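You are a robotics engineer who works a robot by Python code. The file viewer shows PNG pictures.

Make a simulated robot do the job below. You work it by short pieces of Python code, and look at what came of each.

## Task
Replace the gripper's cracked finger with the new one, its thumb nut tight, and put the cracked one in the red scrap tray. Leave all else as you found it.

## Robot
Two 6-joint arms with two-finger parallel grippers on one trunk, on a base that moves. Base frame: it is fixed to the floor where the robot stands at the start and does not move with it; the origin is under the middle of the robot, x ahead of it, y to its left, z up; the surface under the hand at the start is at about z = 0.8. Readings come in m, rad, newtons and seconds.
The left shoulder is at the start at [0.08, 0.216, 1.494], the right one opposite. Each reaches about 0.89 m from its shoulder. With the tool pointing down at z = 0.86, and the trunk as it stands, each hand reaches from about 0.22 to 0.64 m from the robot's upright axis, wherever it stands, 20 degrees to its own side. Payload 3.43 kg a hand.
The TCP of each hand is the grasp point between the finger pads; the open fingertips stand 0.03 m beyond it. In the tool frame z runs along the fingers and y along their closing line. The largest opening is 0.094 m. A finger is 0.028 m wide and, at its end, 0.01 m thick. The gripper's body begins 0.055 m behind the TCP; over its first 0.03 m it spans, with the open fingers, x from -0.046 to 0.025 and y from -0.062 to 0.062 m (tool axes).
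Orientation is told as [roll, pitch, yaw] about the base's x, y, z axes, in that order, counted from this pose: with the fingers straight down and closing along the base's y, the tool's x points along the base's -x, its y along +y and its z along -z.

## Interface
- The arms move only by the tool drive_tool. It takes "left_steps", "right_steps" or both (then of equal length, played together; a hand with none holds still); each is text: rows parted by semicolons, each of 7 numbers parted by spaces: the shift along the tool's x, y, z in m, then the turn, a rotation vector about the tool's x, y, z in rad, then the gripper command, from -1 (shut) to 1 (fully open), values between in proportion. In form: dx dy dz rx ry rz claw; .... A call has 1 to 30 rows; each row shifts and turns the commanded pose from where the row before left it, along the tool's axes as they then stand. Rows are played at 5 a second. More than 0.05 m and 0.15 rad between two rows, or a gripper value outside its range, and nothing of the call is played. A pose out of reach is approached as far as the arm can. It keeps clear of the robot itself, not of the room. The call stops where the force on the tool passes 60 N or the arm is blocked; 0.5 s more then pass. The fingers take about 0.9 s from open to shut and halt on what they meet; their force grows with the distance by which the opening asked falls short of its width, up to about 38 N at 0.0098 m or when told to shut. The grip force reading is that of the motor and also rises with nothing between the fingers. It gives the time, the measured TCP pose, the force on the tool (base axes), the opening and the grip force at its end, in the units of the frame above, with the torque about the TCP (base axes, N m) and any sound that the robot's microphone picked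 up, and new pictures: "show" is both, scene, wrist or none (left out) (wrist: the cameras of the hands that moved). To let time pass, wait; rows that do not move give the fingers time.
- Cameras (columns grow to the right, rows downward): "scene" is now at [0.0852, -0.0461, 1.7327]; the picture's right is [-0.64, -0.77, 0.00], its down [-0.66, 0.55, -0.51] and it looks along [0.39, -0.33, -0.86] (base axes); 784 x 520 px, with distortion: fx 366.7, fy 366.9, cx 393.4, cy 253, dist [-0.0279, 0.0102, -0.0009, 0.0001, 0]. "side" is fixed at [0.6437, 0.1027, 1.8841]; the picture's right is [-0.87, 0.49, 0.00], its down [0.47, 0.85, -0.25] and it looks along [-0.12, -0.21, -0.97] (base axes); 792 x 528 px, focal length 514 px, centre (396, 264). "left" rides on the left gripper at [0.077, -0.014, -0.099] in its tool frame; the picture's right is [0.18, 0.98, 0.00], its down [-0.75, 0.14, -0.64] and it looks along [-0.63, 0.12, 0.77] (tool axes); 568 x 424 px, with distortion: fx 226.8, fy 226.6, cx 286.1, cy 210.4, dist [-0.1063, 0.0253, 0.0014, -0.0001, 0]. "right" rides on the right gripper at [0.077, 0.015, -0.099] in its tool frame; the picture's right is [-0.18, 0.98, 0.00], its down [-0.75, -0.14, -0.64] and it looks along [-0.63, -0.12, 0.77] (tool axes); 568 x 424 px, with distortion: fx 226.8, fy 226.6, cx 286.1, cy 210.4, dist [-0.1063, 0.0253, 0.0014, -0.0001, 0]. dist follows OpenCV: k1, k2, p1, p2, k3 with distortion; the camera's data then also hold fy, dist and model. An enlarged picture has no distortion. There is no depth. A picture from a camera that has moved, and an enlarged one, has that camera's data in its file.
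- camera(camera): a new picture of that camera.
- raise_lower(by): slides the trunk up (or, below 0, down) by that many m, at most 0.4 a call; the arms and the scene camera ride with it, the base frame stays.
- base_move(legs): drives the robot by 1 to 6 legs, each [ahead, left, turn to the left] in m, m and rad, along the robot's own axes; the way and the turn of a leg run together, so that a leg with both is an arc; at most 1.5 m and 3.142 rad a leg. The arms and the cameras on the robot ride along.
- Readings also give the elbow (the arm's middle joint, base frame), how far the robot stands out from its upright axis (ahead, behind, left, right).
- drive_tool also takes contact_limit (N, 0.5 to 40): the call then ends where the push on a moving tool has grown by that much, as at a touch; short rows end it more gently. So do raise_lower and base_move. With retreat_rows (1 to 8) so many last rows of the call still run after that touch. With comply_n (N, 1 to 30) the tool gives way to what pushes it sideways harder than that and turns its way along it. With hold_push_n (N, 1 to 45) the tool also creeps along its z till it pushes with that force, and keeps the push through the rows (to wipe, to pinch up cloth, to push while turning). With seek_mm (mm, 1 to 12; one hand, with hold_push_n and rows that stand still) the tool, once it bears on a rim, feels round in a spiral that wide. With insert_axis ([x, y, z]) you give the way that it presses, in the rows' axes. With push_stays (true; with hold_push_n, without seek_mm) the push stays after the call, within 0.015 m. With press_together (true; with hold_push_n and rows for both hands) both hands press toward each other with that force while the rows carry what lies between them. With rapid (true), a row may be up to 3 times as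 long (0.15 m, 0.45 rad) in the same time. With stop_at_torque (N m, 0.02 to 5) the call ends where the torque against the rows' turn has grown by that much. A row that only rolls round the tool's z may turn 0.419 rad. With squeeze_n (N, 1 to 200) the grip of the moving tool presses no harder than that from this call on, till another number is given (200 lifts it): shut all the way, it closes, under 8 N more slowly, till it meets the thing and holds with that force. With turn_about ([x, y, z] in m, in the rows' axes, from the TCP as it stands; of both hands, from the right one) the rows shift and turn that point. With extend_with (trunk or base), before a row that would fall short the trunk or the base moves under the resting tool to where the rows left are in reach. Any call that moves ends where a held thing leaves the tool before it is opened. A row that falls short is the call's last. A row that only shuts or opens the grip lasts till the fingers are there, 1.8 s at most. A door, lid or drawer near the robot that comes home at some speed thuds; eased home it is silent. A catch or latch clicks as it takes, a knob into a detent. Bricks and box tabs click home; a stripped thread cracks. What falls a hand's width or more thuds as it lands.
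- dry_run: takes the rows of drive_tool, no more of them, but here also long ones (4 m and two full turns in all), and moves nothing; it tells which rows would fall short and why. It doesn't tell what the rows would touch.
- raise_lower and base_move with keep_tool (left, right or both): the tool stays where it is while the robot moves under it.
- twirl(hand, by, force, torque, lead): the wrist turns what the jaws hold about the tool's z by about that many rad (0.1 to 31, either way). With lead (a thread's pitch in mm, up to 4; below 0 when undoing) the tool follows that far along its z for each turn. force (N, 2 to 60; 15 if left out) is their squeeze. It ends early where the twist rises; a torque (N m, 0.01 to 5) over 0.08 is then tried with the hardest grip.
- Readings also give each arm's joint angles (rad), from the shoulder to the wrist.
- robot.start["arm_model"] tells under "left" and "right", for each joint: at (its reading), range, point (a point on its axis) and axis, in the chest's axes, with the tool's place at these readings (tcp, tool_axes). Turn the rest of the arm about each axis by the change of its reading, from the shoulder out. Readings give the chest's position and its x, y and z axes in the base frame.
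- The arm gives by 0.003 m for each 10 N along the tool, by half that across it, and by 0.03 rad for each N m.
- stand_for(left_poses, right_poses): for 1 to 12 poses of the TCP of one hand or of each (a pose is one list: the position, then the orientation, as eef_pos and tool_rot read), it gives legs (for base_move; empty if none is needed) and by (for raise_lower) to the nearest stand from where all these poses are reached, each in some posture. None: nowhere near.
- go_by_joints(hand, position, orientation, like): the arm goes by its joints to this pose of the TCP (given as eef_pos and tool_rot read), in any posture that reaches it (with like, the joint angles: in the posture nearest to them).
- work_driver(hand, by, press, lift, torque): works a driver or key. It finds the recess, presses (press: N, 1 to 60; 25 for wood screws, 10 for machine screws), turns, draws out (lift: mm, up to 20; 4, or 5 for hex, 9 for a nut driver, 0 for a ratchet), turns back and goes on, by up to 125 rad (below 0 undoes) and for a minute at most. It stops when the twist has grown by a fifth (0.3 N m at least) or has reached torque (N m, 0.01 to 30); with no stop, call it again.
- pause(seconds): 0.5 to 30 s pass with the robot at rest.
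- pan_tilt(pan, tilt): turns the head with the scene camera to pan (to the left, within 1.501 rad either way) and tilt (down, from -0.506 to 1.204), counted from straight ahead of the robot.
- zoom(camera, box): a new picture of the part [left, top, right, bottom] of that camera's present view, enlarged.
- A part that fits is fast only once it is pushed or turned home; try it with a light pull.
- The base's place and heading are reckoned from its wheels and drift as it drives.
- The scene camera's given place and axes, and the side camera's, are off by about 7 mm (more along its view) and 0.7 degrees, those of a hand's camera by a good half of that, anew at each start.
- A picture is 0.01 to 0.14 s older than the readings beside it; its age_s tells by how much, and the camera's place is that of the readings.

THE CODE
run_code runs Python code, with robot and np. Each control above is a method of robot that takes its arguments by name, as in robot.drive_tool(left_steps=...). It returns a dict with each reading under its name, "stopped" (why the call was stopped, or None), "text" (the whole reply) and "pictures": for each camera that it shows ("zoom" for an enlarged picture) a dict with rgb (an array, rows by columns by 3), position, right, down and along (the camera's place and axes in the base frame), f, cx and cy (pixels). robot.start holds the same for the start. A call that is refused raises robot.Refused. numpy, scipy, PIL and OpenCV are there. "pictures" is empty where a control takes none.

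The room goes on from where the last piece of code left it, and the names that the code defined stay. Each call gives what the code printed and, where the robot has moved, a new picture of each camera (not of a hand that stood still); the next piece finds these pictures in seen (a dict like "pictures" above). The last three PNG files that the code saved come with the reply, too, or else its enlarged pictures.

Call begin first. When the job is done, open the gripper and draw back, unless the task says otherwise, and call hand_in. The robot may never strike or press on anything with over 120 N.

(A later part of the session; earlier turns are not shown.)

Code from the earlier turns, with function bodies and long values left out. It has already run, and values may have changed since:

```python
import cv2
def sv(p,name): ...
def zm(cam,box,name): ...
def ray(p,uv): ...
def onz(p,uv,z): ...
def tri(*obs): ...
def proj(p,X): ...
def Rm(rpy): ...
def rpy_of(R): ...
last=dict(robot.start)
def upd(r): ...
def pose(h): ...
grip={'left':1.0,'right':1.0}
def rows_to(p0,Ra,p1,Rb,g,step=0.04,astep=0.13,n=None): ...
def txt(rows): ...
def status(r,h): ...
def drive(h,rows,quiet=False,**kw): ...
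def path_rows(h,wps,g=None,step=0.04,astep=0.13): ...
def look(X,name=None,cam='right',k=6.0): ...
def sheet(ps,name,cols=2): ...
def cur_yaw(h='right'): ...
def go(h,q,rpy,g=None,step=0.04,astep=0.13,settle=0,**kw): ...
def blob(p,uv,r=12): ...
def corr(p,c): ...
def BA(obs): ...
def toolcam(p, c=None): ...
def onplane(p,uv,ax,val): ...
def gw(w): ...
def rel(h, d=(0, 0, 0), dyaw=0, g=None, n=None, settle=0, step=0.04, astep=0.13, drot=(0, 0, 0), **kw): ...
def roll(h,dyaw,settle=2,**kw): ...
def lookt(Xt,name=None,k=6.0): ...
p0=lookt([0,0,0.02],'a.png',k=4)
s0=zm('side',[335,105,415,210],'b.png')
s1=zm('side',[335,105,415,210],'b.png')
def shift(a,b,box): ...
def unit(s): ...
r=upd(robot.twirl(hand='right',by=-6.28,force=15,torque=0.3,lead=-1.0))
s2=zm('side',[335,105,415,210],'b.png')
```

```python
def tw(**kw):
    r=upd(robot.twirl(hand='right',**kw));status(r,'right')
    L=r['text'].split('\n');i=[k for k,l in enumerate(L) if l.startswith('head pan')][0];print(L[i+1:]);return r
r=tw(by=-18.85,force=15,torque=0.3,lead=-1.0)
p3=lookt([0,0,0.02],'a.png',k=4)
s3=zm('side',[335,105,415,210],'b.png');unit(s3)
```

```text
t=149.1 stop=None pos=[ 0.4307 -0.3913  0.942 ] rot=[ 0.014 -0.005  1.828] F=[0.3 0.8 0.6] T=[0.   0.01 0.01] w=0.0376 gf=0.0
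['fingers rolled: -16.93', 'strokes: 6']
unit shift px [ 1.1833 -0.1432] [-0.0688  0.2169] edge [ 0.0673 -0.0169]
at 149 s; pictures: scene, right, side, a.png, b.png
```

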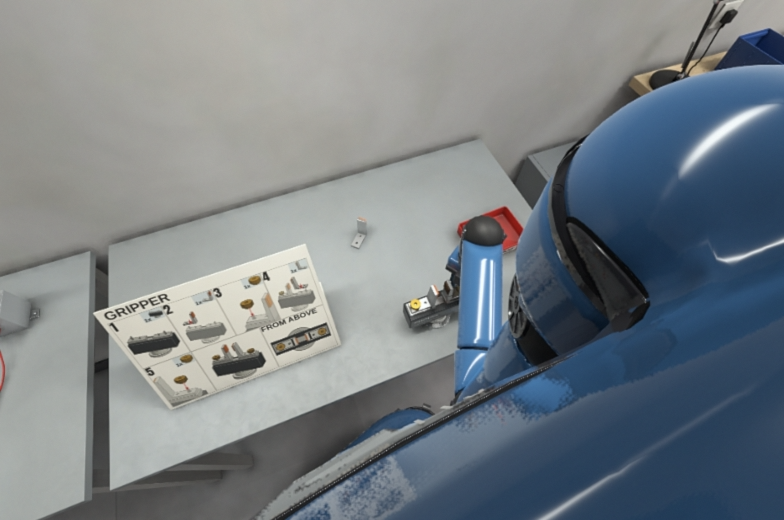

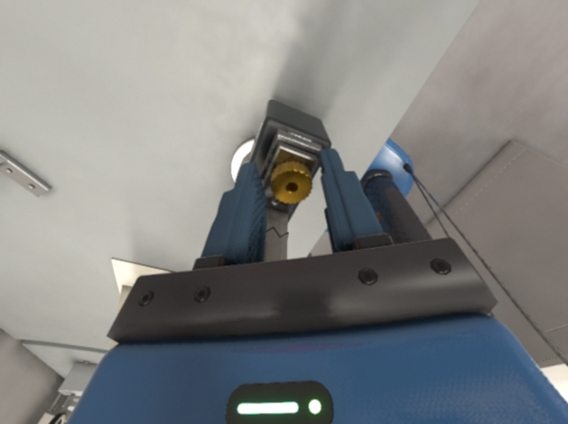

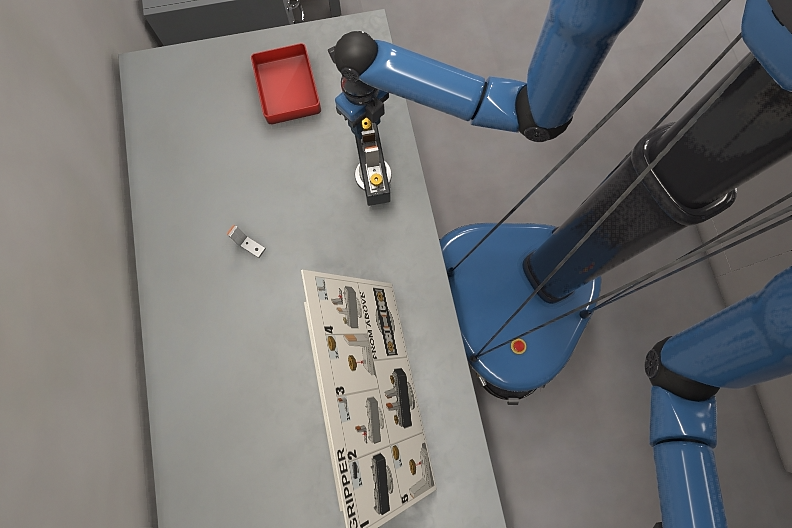

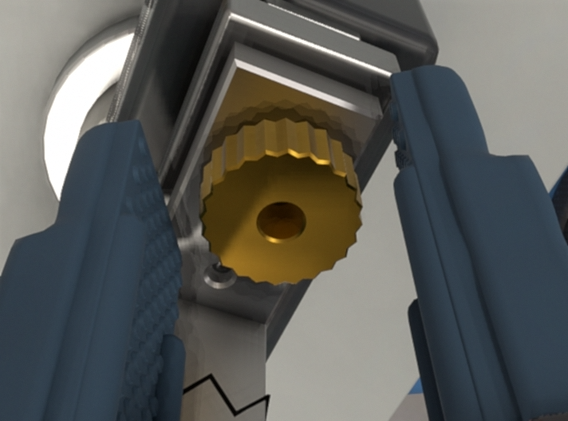

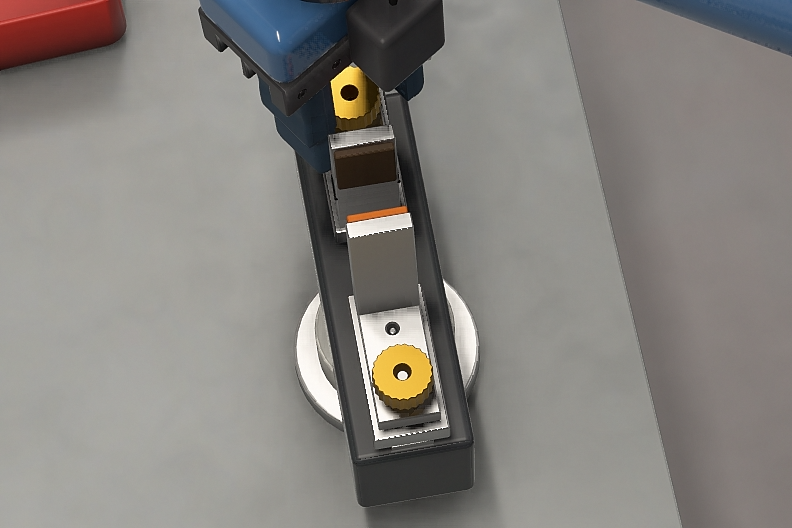

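```python
rel('right',(0,0,0.02),g=gw(0.033),step=0.007,settle=2)
rel('right',g=gw(0.024),settle=2)
rs=[];ps=[]
W2=[]
for y in (1.226,-0.345,-1.916):
    roll('right',y-cur_yaw(),settle=3);upd(robot.pause(seconds=0.5))
    rs.append(last['right_tool_rot']);ps.append(last['right_eef_pos'])
    W2.append(lookt([0,0,0.04],k=4.5))
print(np.mean(rs,0),np.mean(ps,0));sheet(W2,'a.png')
```

```text
t=150.2 stop=None pos=[ 0.4309 -0.3924  0.9611] rot=[ 0.014 -0.005  1.828] F=[0.1 0.5 0.8] T=[ 0.   -0.01  0.  ] w=0.0326 gf=0.1
t=151.4 stop=None pos=[ 0.4311 -0.3924  0.9609] rot=[ 0.014 -0.005  1.828] F=[ 0.5 -0.3 -0.1] T=[-0.02  0.    0.02] w=0.0237 gf=0.1
t=152.7 stop=None pos=[ 0.4314 -0.3922  0.9607] rot=[0.014 0.003 1.231] F=[ 0.1  0.8 -1.3] T=[0.02 0.   0.03] w=0.0237 gf=0.1
t=155.3 stop=None pos=[ 0.4306 -0.3922  0.9607] rot=[-0.001  0.013 -0.345] F=[-0.1 -0.5  0.4] T=[ 0.   -0.02  0.04] w=0.0237 gf=0.0
t=157.9 stop=None pos=[ 0.4311 -0.3927  0.9625] rot=[-0.014 -0.003 -1.918] F=[0.4 0.  0. ] T=[-0.02 -0.01  0.05] w=0.0237 gf=0.0
[ 0.0007  0.004  -0.3437] [ 0.431  -0.3923  0.9613]
at 158 s; pictures: scene, right, side, a.png
```

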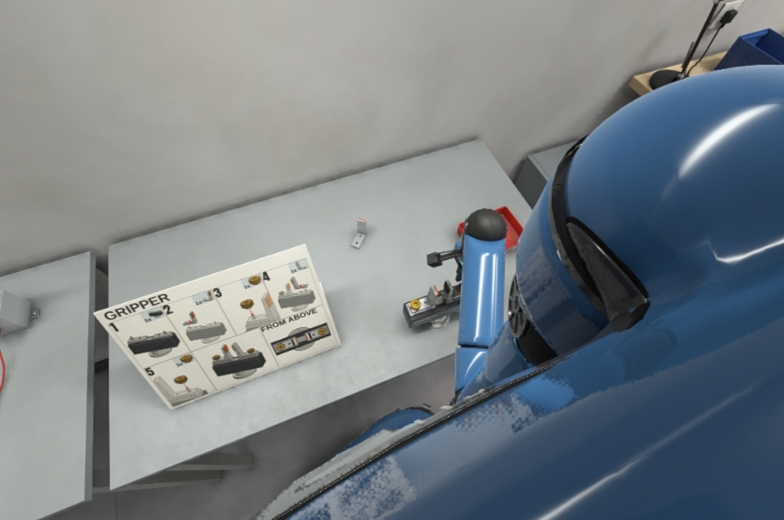

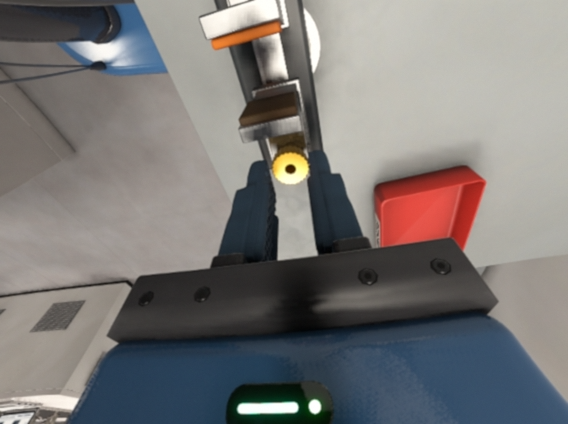

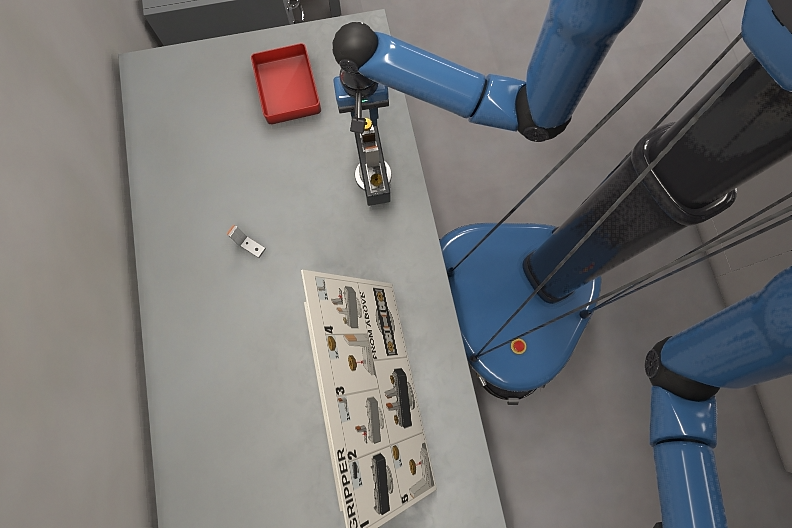

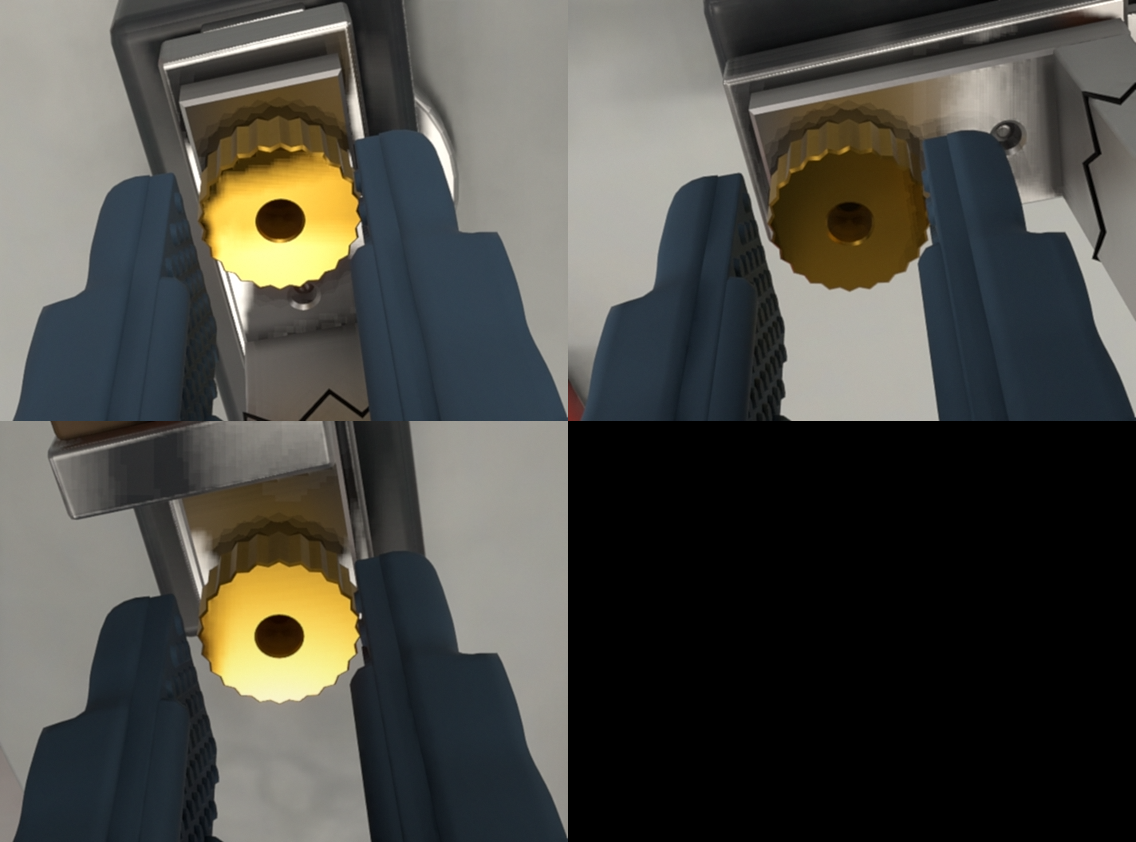

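```python
uvs=[(280,220),(282,223),(279,215)]
m=onplane(toolcam(W2[0]),(279.5,217.5),0,-0.0007);print('axis pt',m)
T=np.array([onplane(toolcam(p),uv,2,m[2]) for p,uv in zip(W2,uvs)])
offs=np.array([p['R']@(t-m) for p,t in zip(W2,T)]);print(offs)
zax=np.mean([p['R'][:,2] for p in W2],0);print('z axis',zax)
tcpm=np.mean([p['tcp'] for p in W2],0)
N2=tcpm+zax*m[2]+offs.mean(0);print('nut',N2)
drot=np.cross(zax,[0,0,-1.]);print(drot)
d=np.r_[(N2-tcpm)[:2],0];print(d)
rel('right',d,drot=drot,settle=3)
W3=[]
for y in (-1.916,-0.345,1.226):
    if abs(y-cur_yaw())>0.05: roll('right',y-cur_yaw(),settle=3)
    upd(robot.pause(seconds=0.5))
    W3.append(lookt([0,0,0.04],k=4.5))
print(np.mean([p['R'][:,2] for p in W3],0),np.mean([p['tcp'] for p in W3],0));sheet(W3,'a.png')
```

```text
axis pt [-0.0007 -0.0007  0.0408]
[[ 0.0002  0.0004 -0.    ]
 [ 0.001  -0.0002 -0.    ]
 [ 0.0002  0.0004 -0.    ]]
z axis [-0.013   0.0032 -0.9999]
nut [ 0.4309 -0.392   0.9205]
[-0.0032 -0.013  -0.    ]
[-0.0001  0.0004  0.    ]
t=159.3 stop=None pos=[ 0.4309 -0.3928  0.9623] rot=[-0.003 -0.001 -1.918] F=[-1.1  0.7 -0.4] T=[0.02 0.05 0.  ] w=0.0237 gf=0.1
t=161.9 stop=None pos=[ 0.4312 -0.3925  0.9604] rot=[-0.001 -0.001 -0.344] F=[0.1 0.1 0.3] T=[ 0.02 -0.03  0.03] w=0.0237 gf=0.0
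t=164.5 stop=None pos=[ 0.4313 -0.393   0.9602] rot=[ 0.    -0.002  1.227] F=[ 0.4 -0.2  0.7] T=[-0.01  0.    0.02] w=0.0237 gf=0.0
[-0.0003  0.0001 -1.    ] [ 0.4311 -0.3928  0.9609]
at 165 s; pictures: scene, right, side, a.png
```

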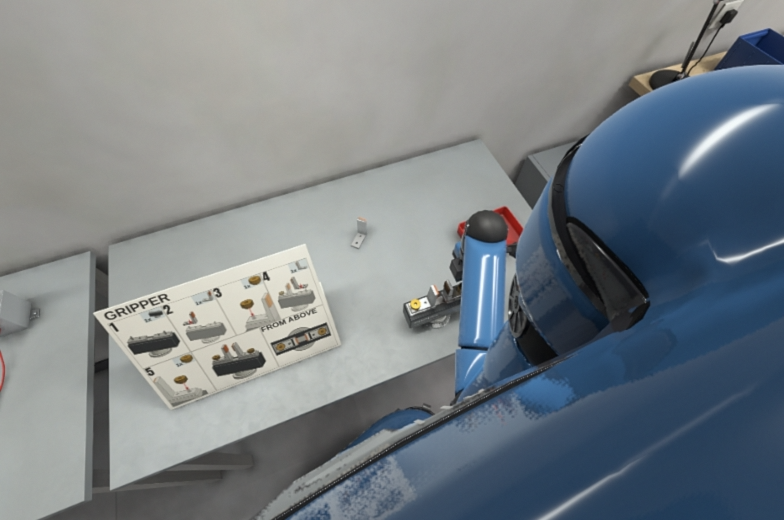

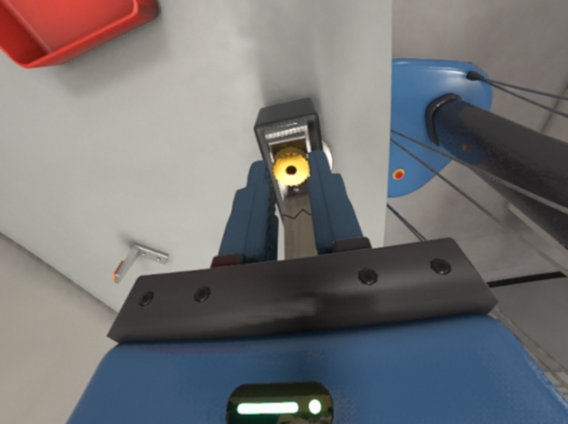

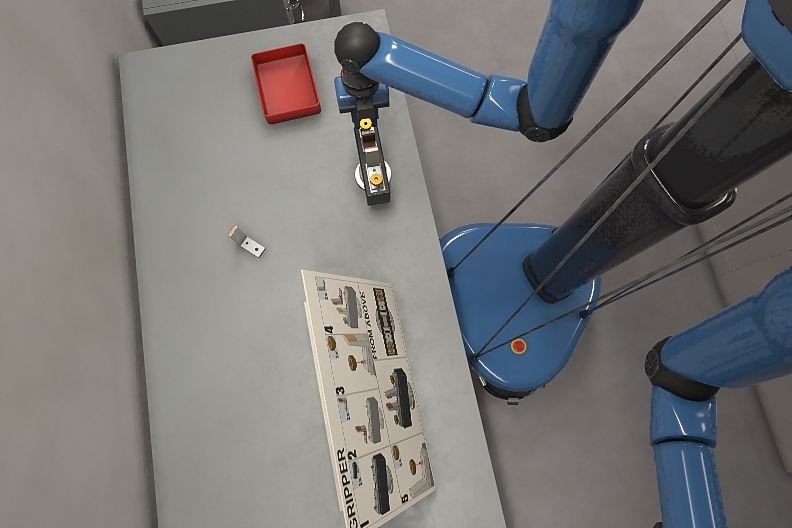

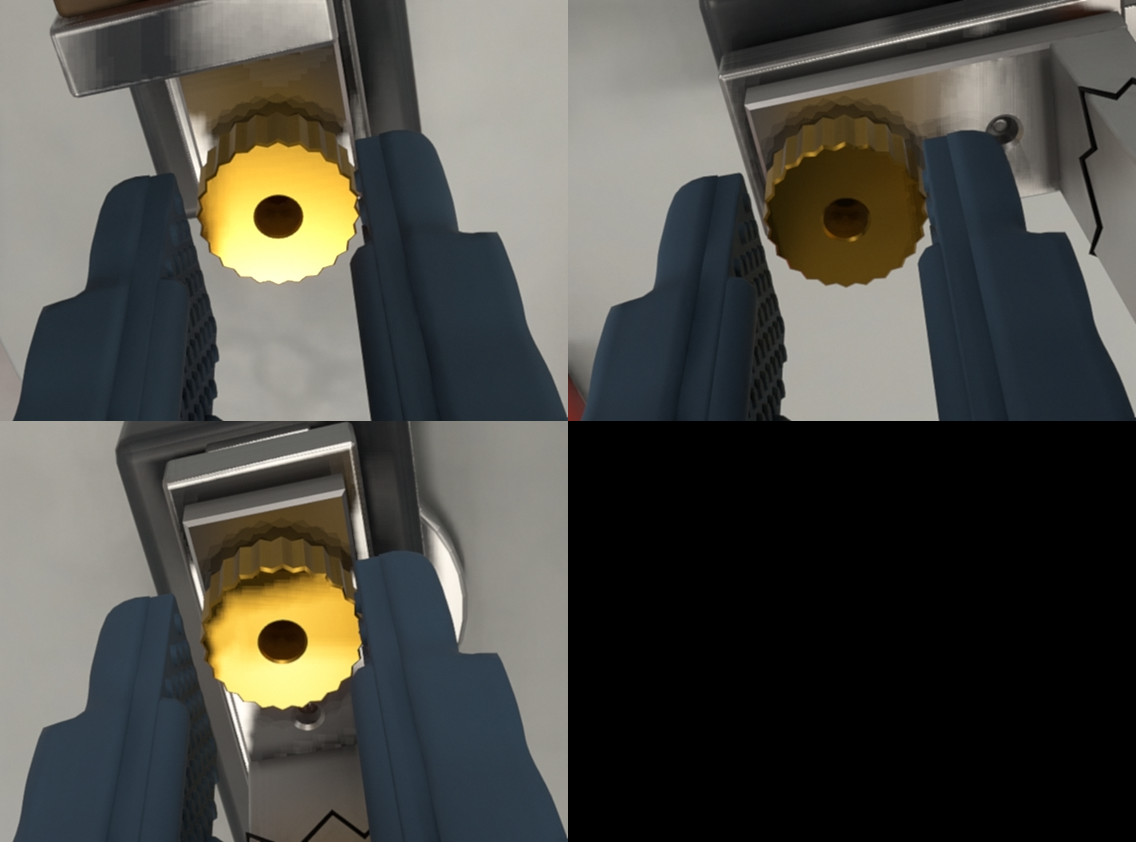

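```python
uvs=[(278,216.5),(278.5,219),(282.5,220.5)]
m=onplane(toolcam(W3[0]),(280.25,218.5),0,-0.0007);print('axis pt',m)
T=np.array([onplane(toolcam(p),uv,2,m[2]) for p,uv in zip(W3,uvs)])
offs=np.array([p['R']@(t-m) for p,t in zip(W3,T)]);print(offs)
rel('right',np.r_[offs.mean(0)[:2],0],g=gw(0.0295),settle=3)
roll('right',-1.916-cur_yaw())
rel('right',(0,0,-(m[2]-0.0205)),step=0.005,settle=2,contact_limit=4)
GO=gw(0.0295)
def Z(dz,g,n=1): return [[0,0,dz/n,0,0,0,g]]*n
def nutpx(name=None):
    p=lookt([0,0,0.02],name,k=4);return p
def undo_stroke():
    drive('right',Z(0,-1,3),quiet=True,squeeze_n=15)
    grip['right']=-1
    n=12
    r=drive('right',[[0,0,-0.0005/n,0,0,-np.pi/n,-1]]*n+Z(0,-1,4),quiet=True,stop_at_torque=0.3)
    f0=np.array(r.get('right_mean force',r['right_contact_force']));st=r['stopped'];tq=r['right_ft_torque']
    if st: status(r,'right');return 'stop'
    r=drive('right',Z(-0.0009,-1)+Z(0,-1,6),quiet=True)
    f1=np.array(r['right_mean force'])
    print('t %.0f z %.4f w %.4f f0 %s f1 %s tz %.2f rot %s'%(r['time'],r['right_eef_pos'][2],r['right_width'],f0,f1,tq[2],r['right_tool_rot']))
    if f1[2]>-1.0: return 'free?'
    drive('right',Z(0.0009,-1)+Z(0,-1,1),quiet=True)
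    grip['right']=GO
    drive('right',Z(0,GO,3),quiet=True)
    r=drive('right',[[0,0,0,0,0,np.pi/10,GO]]*10+Z(0,GO,1),quiet=True)
    return 'stop' if r['stopped'] else 'on'
pa=nutpx()
for i in range(2):
    res=undo_stroke();print(res)
    if res!='on': break
pb=nutpx();sheet([pa,pb],'a.png')
s4=zm('side',[335,105,415,210],'b.png');unit(s4)
```

```text
axis pt [-0.0007 -0.0006  0.0404]
[[-0.0001  0.0005  0.    ]
 [-0.0001 -0.0003  0.    ]
 [-0.0001  0.0005 -0.    ]]
t=166.2 stop=None pos=[ 0.4307 -0.3923  0.9606] rot=[-0.001  0.     1.227] F=[-0.4 -0.1  0.1] T=[ 0.02  0.   -0.01] w=0.0297 gf=0.1
t=169.3 stop=None pos=[ 0.4312 -0.3928  0.9608] rot=[-0.006 -0.001 -1.914] F=[-0.9  0.9  0.5] T=[ 0.01 -0.02  0.  ] w=0.0297 gf=0.2
t=170.7 stop=None pos=[ 0.4301 -0.3927  0.9417] rot=[-0.004  0.    -1.912] F=[ 0.6 -0.3  0.1] T=[-0.01  0.    0.  ] w=0.0297 gf=0.0
t 177 z 0.9422 w 0.0237 f0 [0.11 0.01 0.61] f1 [-0.17  0.05  0.1 ] tz 0.02 rot [-0.001, -0.002, 1.222]
free?
unit shift px [ 1.0683 -0.2477] [-0.0306  0.0189] edge [ 0.0731 -0.0047]
at 177 s; pictures: scene, right, side, a.png, b.png
```

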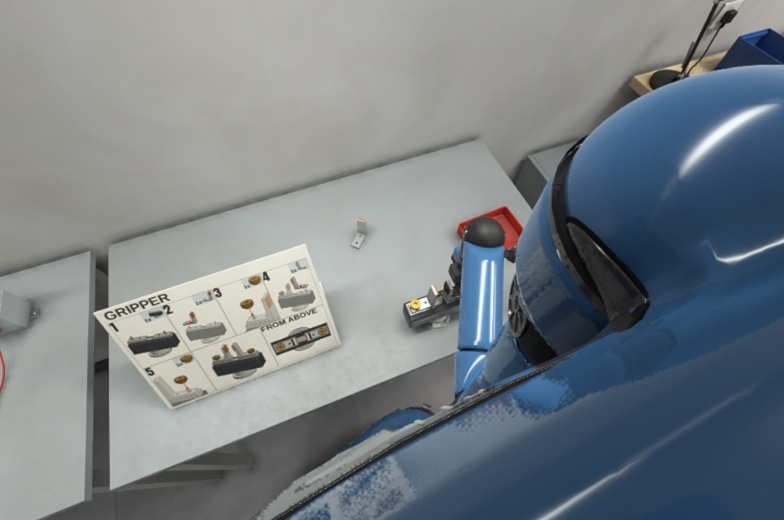

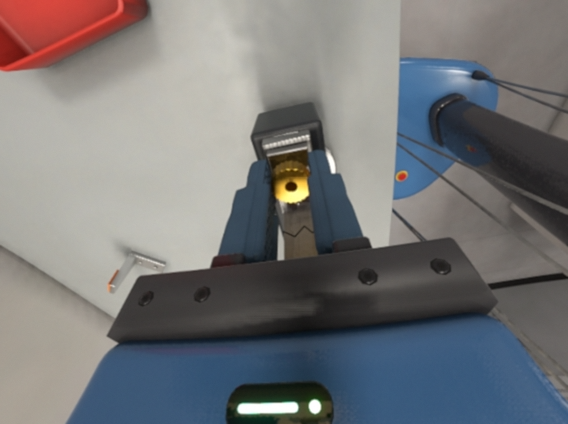

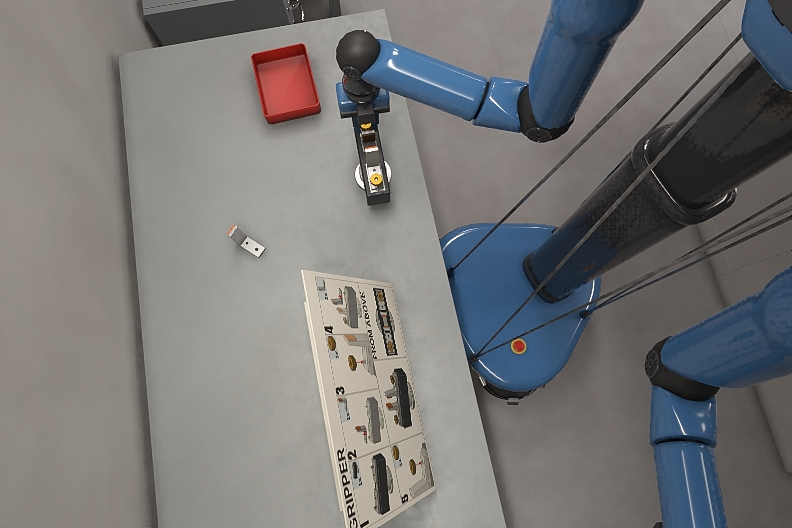

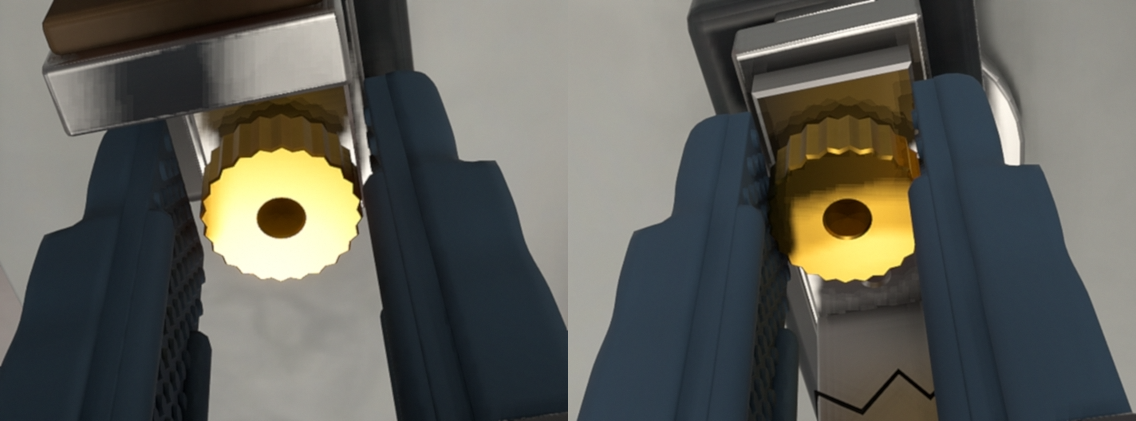

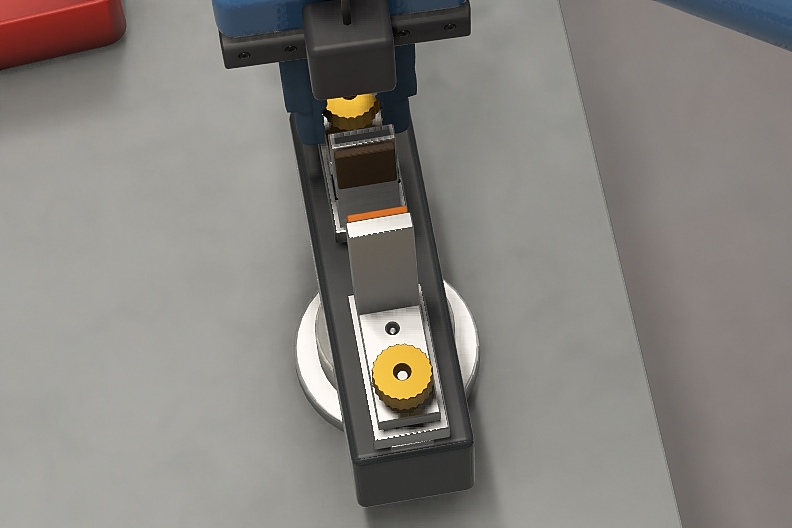

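```python
lift=0.0009;ims=[pb]
for i in range(6):
    r=drive('right',Z(-0.0005,-1)+Z(0,-1,7),quiet=True);lift+=0.0005
    p=nutpx();ims.append(p)
    print(round(lift,4),r['right_eef_pos'],r['right_mean force'],'nut',shift(pb,p,(240,185,320,255)),'bg',shift(pb,p,(170,15,340,80)))
    if r['right_mean force'][2]<-2: break
sheet([ims[0],ims[-1]],'a.png')
```

```text
0.0014 [0.4317, -0.3924, 0.9432] [-0.42, 0.16, 0.07] nut [-0.0075 -0.022 ] bg [-0.1747 -1.5205]
0.0019 [0.4317, -0.3924, 0.9432] [-0.46, -0.03, -0.1] nut [-0.0082 -0.0173] bg [-0.2765 -1.5089]
0.0024 [0.4307, -0.3925, 0.9433] [-0.61, -0.22, -0.64] nut [ 0.0065 -0.0287] bg [ 1.439 -3.421]
0.0029 [0.4294, -0.3915, 0.9441] [0.03, -0.28, -0.22] nut [-0.0246 -0.0198] bg [-4.9431 -5.7181]
0.0034 [0.4294, -0.3915, 0.9441] [-0.07, -0.25, -0.48] nut [-0.0021 -0.0581] bg [-4.9938 -5.6856]
0.0039 [0.4313, -0.3919, 0.9448] [0.07, -0.03, -0.31] nut [-0.0183 -0.0088] bg None
at 187 s; pictures: scene, side, a.png
```

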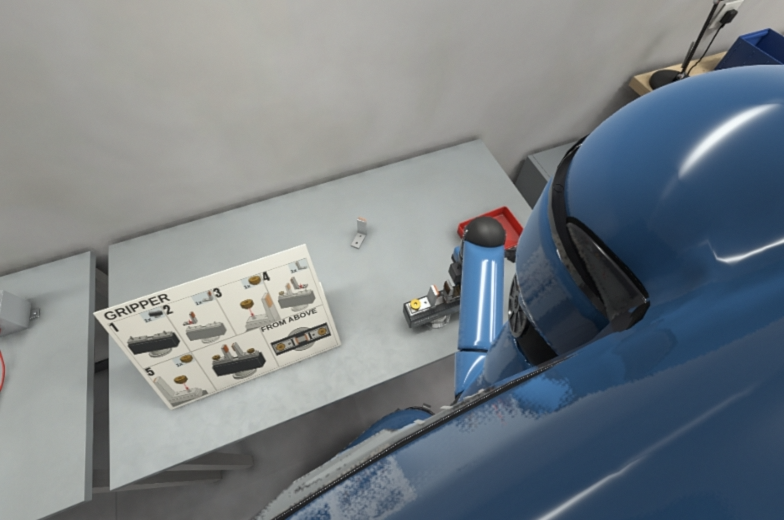

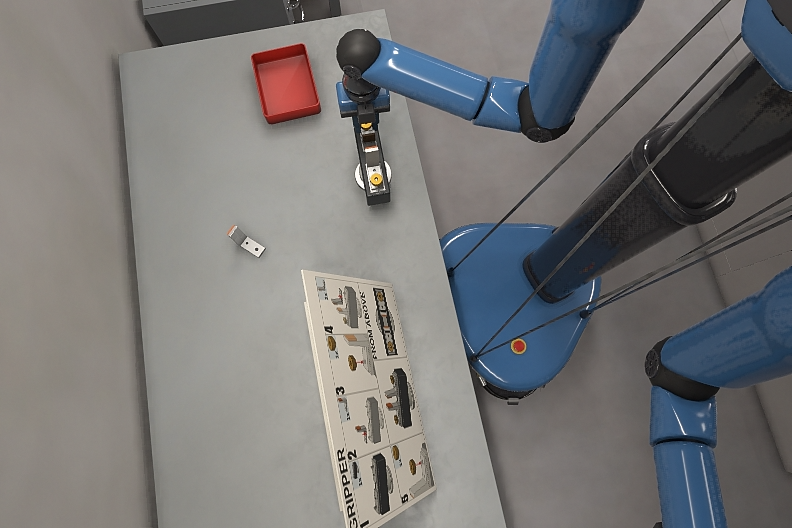

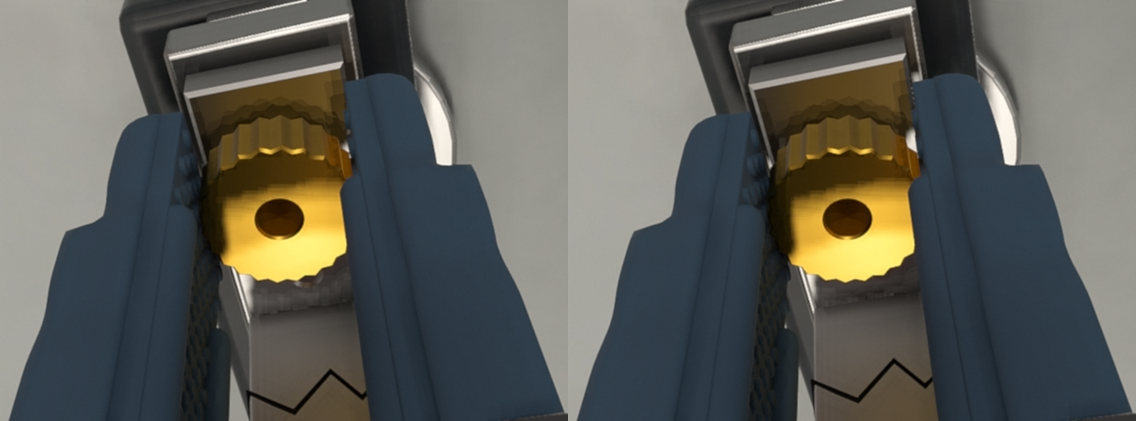

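```python
rel('right',(0,0,0.012),step=0.002,settle=2,contact_limit=3)
p5=lookt([0,0,0.03],k=4)
rel('right',(0,0,0.055),step=0.01,settle=2,contact_limit=4)
p6=look([0.431,-0.392,0.91],k=3)
nut_in_hand=nutpx()
sheet([p5,p6],'a.png')
s5=zm('side',[335,105,415,210],'b.png');unit(s5)
```

```text
t=188.9 stop=None pos=[ 0.4306 -0.3915  0.9564] rot=[-0.003 -0.002  1.222] F=[-0.4 -0.2 -0.7] T=[-0.02  0.03 -0.03] w=0.0237 gf=13.4
t=191.7 stop=None pos=[ 0.4303 -0.3918  1.0122] rot=[-0.003 -0.002  1.222] F=[ 0.1  0.6 -0.1] T=[ 0.01  0.   -0.01] w=0.0237 gf=13.0
unit shift px [ 1.1013 -0.2546] [-0.0213  0.0276] edge [ 0.019  -0.0057]
at 192 s; pictures: scene, right, side, a.png, b.png
```

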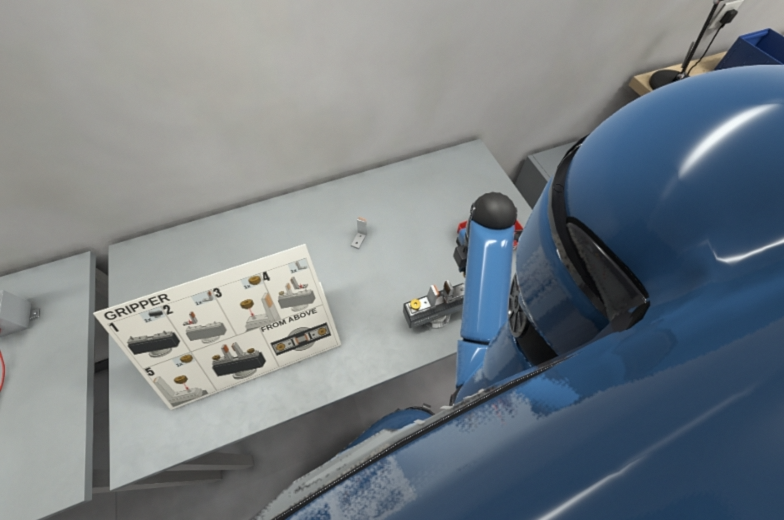

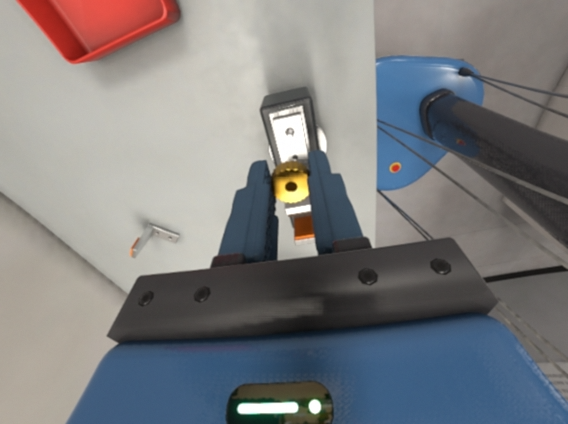

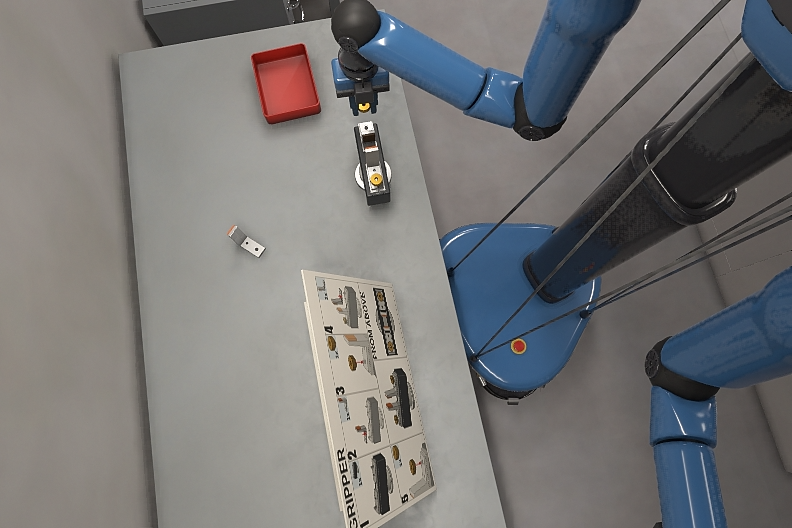

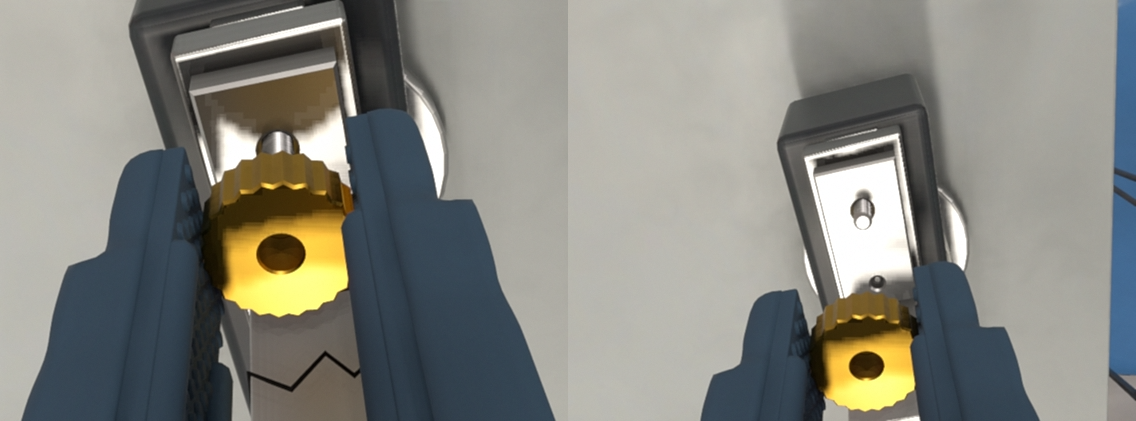

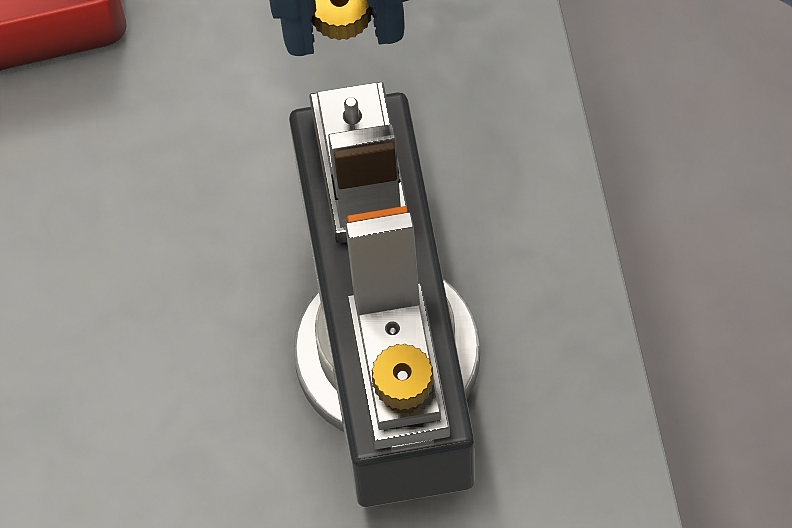

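```python
rel('right',(0.16,-0.02,0),step=0.03)
rel('right',(0,0,-0.145),step=0.03,settle=2)
r=rel('right',(0,0,-0.045),step=0.002,contact_limit=3)
r=upd(robot.pause(seconds=0.5));status(r,'right');print(r['right_mean force'])
p=nutpx('a.png');print(shift(nut_in_hand,p,(240,185,320,255)))
```

```text
t=193.5 stop=None pos=[ 0.5899 -0.4098  1.0123] rot=[ 0.    -0.001  1.231] F=[ 0.5  0.7 -0.6] T=[ 0.   -0.01  0.02] w=0.0237 gf=13.6
t=195.1 stop=None pos=[ 0.5884 -0.4113  0.8661] rot=[ 0.    -0.001  1.231] F=[-0.1 -0.4 -0.9] T=[0.02 0.03 0.01] w=0.0237 gf=13.1
t=199.6 stop=stopped in row 20 (right hand): the force on the tool changed by as much as was asked; the commanded pose now lies on the row's line, as far along as the tool got pos=[ 0.5914 -0.4119  0.8303] rot=[ 0.001 -0.001  1.231] F=[0.  0.7 0. ] T=[ 0.03 -0.01  0.  ] w=0.0237 gf=13.2
t=200.1 stop=None pos=[ 0.5913 -0.4118  0.8303] rot=[ 0.001 -0.001  1.231] F=[ 0.5 -0.8  1.6] T=[ 0.01 -0.03  0.02] w=0.0237 gf=13.4
[0.15, 0.22, 0.55]
[ 0.8834 -2.0741]
at 200 s; pictures: scene, right, side, a.png
```

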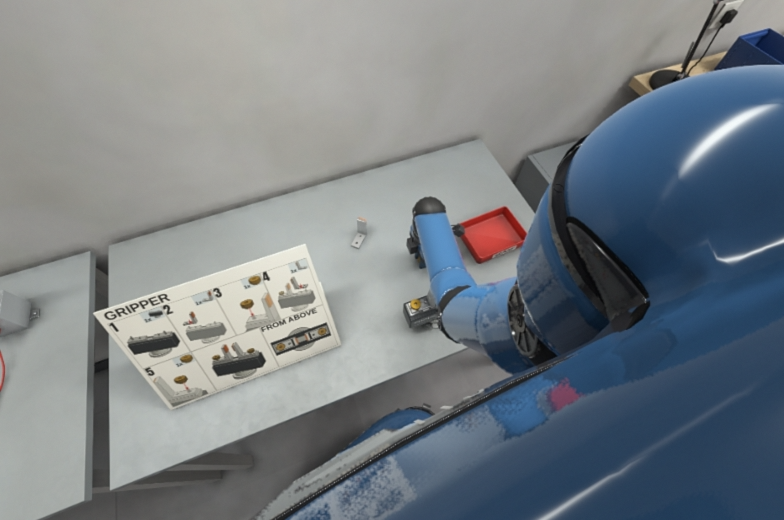

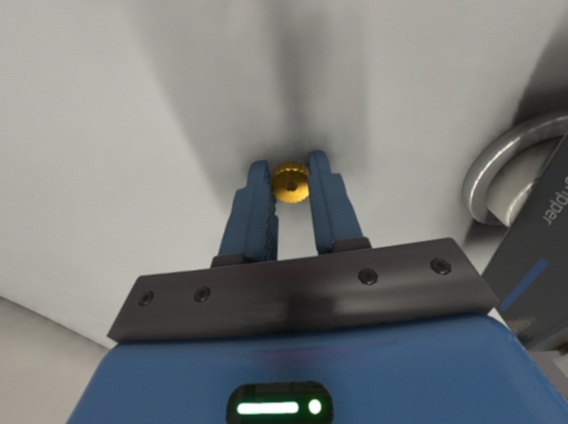

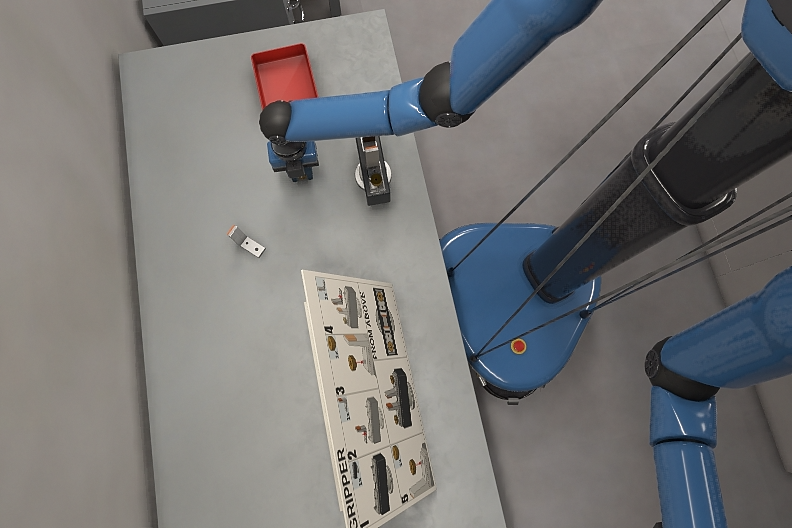

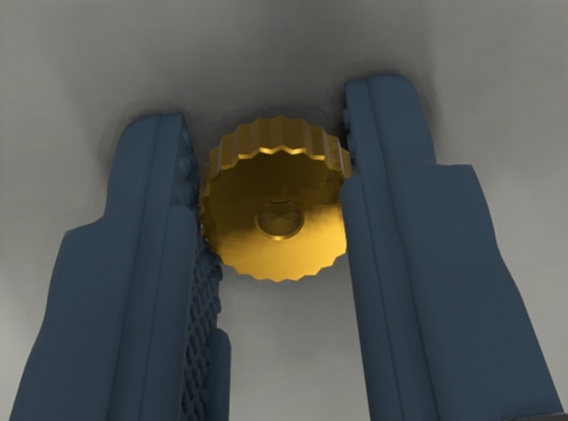

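```python
nut_place=np.array(last['right_eef_pos']);nut_yaw=cur_yaw()
rel('right',g=gw(0.036),settle=3)
pn1=nutpx()
rel('right',(0,0,0.03),step=0.01,settle=2)
pn2=lookt([0,0,0.05],k=4)
go('right',[0.58,-0.41,1.01],[0,0,1.226],step=0.035)
go('right',[0.445,-0.352,1.01],[0,0,1.226],step=0.03,settle=3)
upd(robot.pause(seconds=0.5))
pc=look([0.44,-0.365,0.93],k=2.5)
sheet([pn1,pn2,pc],'a.png')
```

```text
t=201.5 stop=None pos=[ 0.5914 -0.4118  0.8309] rot=[ 0.001 -0.001  1.231] F=[-0.7 -0.3  0.2] T=[-0.02  0.01  0.02] w=0.0359 gf=0.0
t=202.9 stop=None pos=[ 0.5901 -0.4104  0.8603] rot=[ 0.    -0.001  1.231] F=[-0.2  0.2  0. ] T=[-0.02 -0.03 -0.04] w=0.0359 gf=0.0
t=204.4 stop=None pos=[ 0.5802 -0.4094  1.0116] rot=[0.002 0.001 1.223] F=[ 0.5 -0.7 -0.4] T=[ 0.02 -0.02  0.02] w=0.0359 gf=0.0
t=206.2 stop=None pos=[ 0.4474 -0.3525  1.0099] rot=[0.004 0.001 1.223] F=[ 0.6 -0.7 -0.2] T=[ 0.   -0.01 -0.02] w=0.0359 gf=0.0
at 207 s; pictures: scene, right, side, a.png
```

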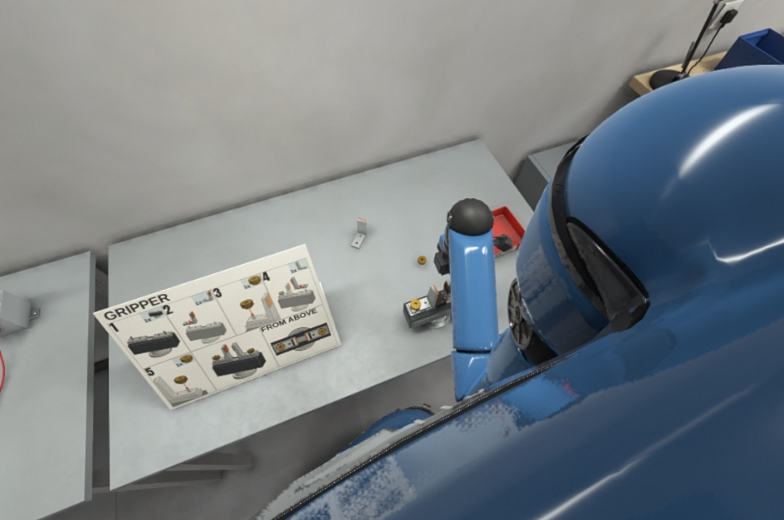

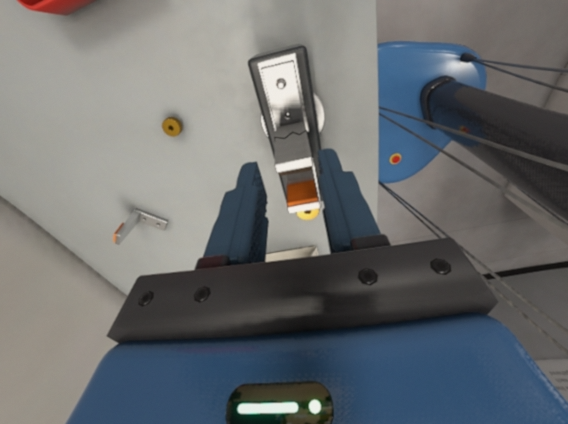

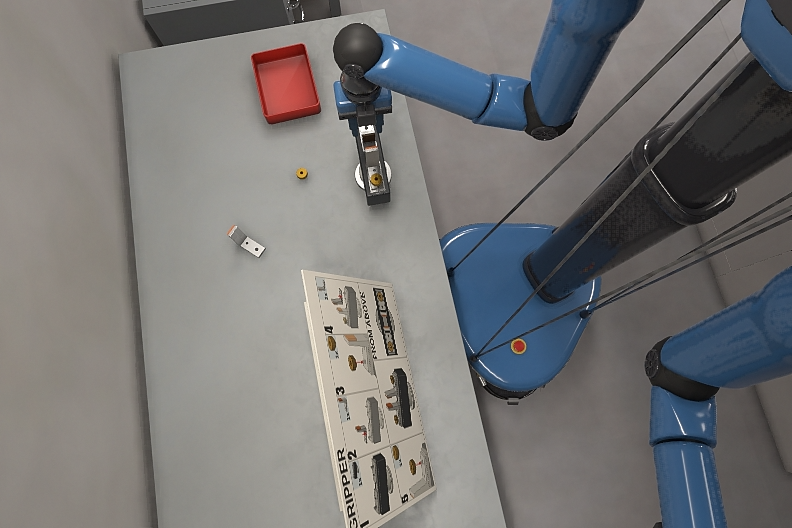

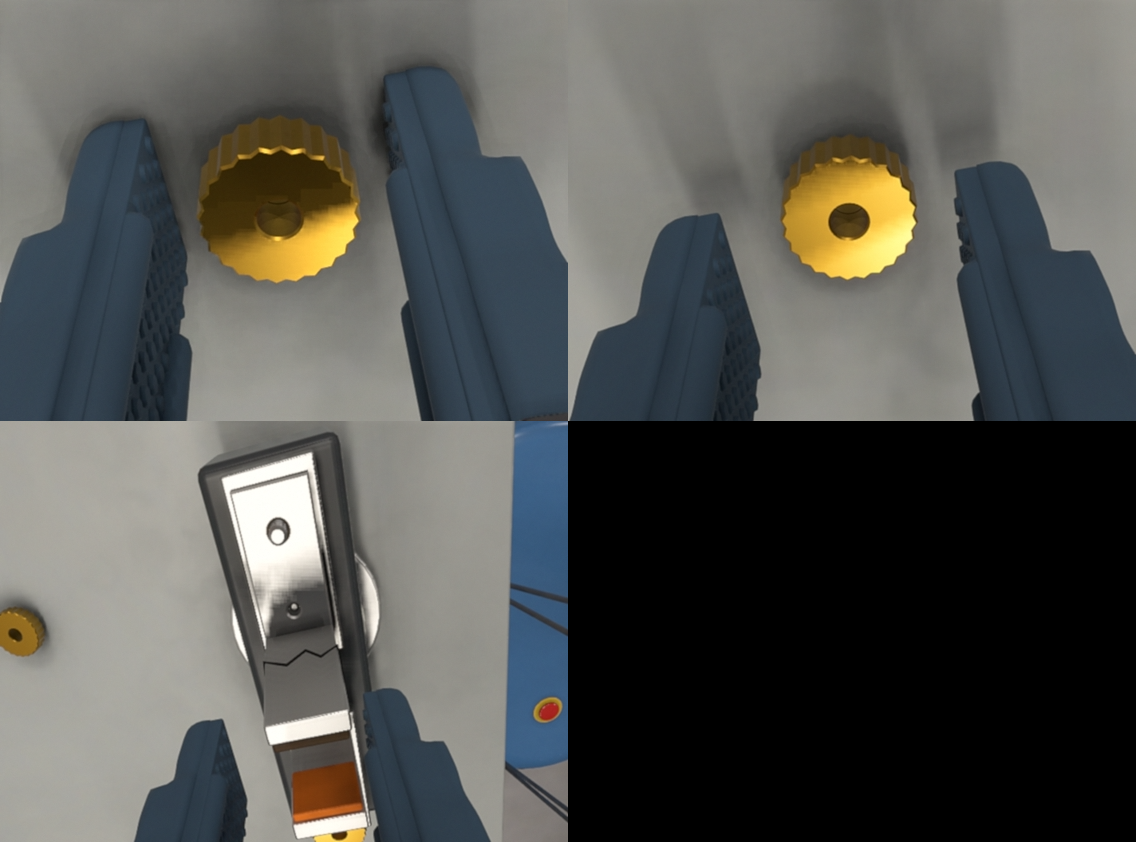

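```python
t=toolcam(pc);z0=pc['tcp'][2]
top=np.array([onplane(t,uv,2,z0-0.964) for uv in [(266,308),(348,289),(270,323),(350,307)]]);print(top,top.mean(0))
ft=np.array([onplane(t,uv,2,z0-0.9045) for uv in [(231,70),(307,54),(277,109),(293,188)]]);print(ft)
c=top.mean(0)-[-0.0007,-0.0007,0]
ang=np.arctan2(ft[2,1]-c[1]+0.0007,ft[2,0]-c[0]+0.0007);ang2=np.arctan2(*(ft[2]-ft[3])[[1,0]]);print(c,ang,ang2,np.arctan2(*(ft[1]-ft[0])[[0,1]]),np.arctan2(*(top[1]-top[0])[[0,1]]))
d=pc['R']@np.r_[c[:2],0];print(d)
```

```text
[[ 0.0017 -0.0105  0.0457]
 [ 0.0029  0.0142  0.0457]
 [-0.0035 -0.0104  0.0457]
 [-0.003   0.0141  0.0457]] [-0.0005  0.0019  0.0457]
[[ 0.0563 -0.0112  0.1052]
 [ 0.0556  0.0135  0.1052]
 [ 0.0427  0.0009  0.1052]
 [ 0.0168  0.0012  0.1052]]
[0.0002 0.0026 0.0457] -0.021450104942869176 -0.011203612298185563 -0.028704380901626456 0.04718821898790146
[-0.0025  0.0007  0.    ]
at 207 s; pictures: none, as the robot has not moved
```

```python
rel('right',d,dyaw=0.015,g=gw(0.04),settle=2)
rel('right',(0,0,-0.0547),step=0.008,settle=3,contact_limit=3)
upd(robot.pause(seconds=0.5))
def lookbox(box,name=None):
    p=dict(robot.zoom(camera='right',box=box)['pictures']['zoom']);p['tcp'],p['R']=pose('right')
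    if name: sv(p,name)
    return p
B1=[220,45,350,142];B2=[215,140,375,260]
o1=lookbox(B1);o2=lookbox(B2);sheet([o1,o2],'a.png')
```

```text
t=207.5 stop=None pos=[ 0.4436 -0.3514  1.0097] rot=[-0.002  0.001  1.235] F=[-0.8 -0.4 -0.4] T=[0.   0.01 0.02] w=0.0395 gf=0.1
t=210.4 stop=None pos=[ 0.443  -0.3519  0.9543] rot=[-0.002  0.001  1.235] F=[ 0.6  0.6 -0.5] T=[0.02 0.01 0.02] w=0.0395 gf=0.0
at 211 s; pictures: scene, right, side, a.png
```

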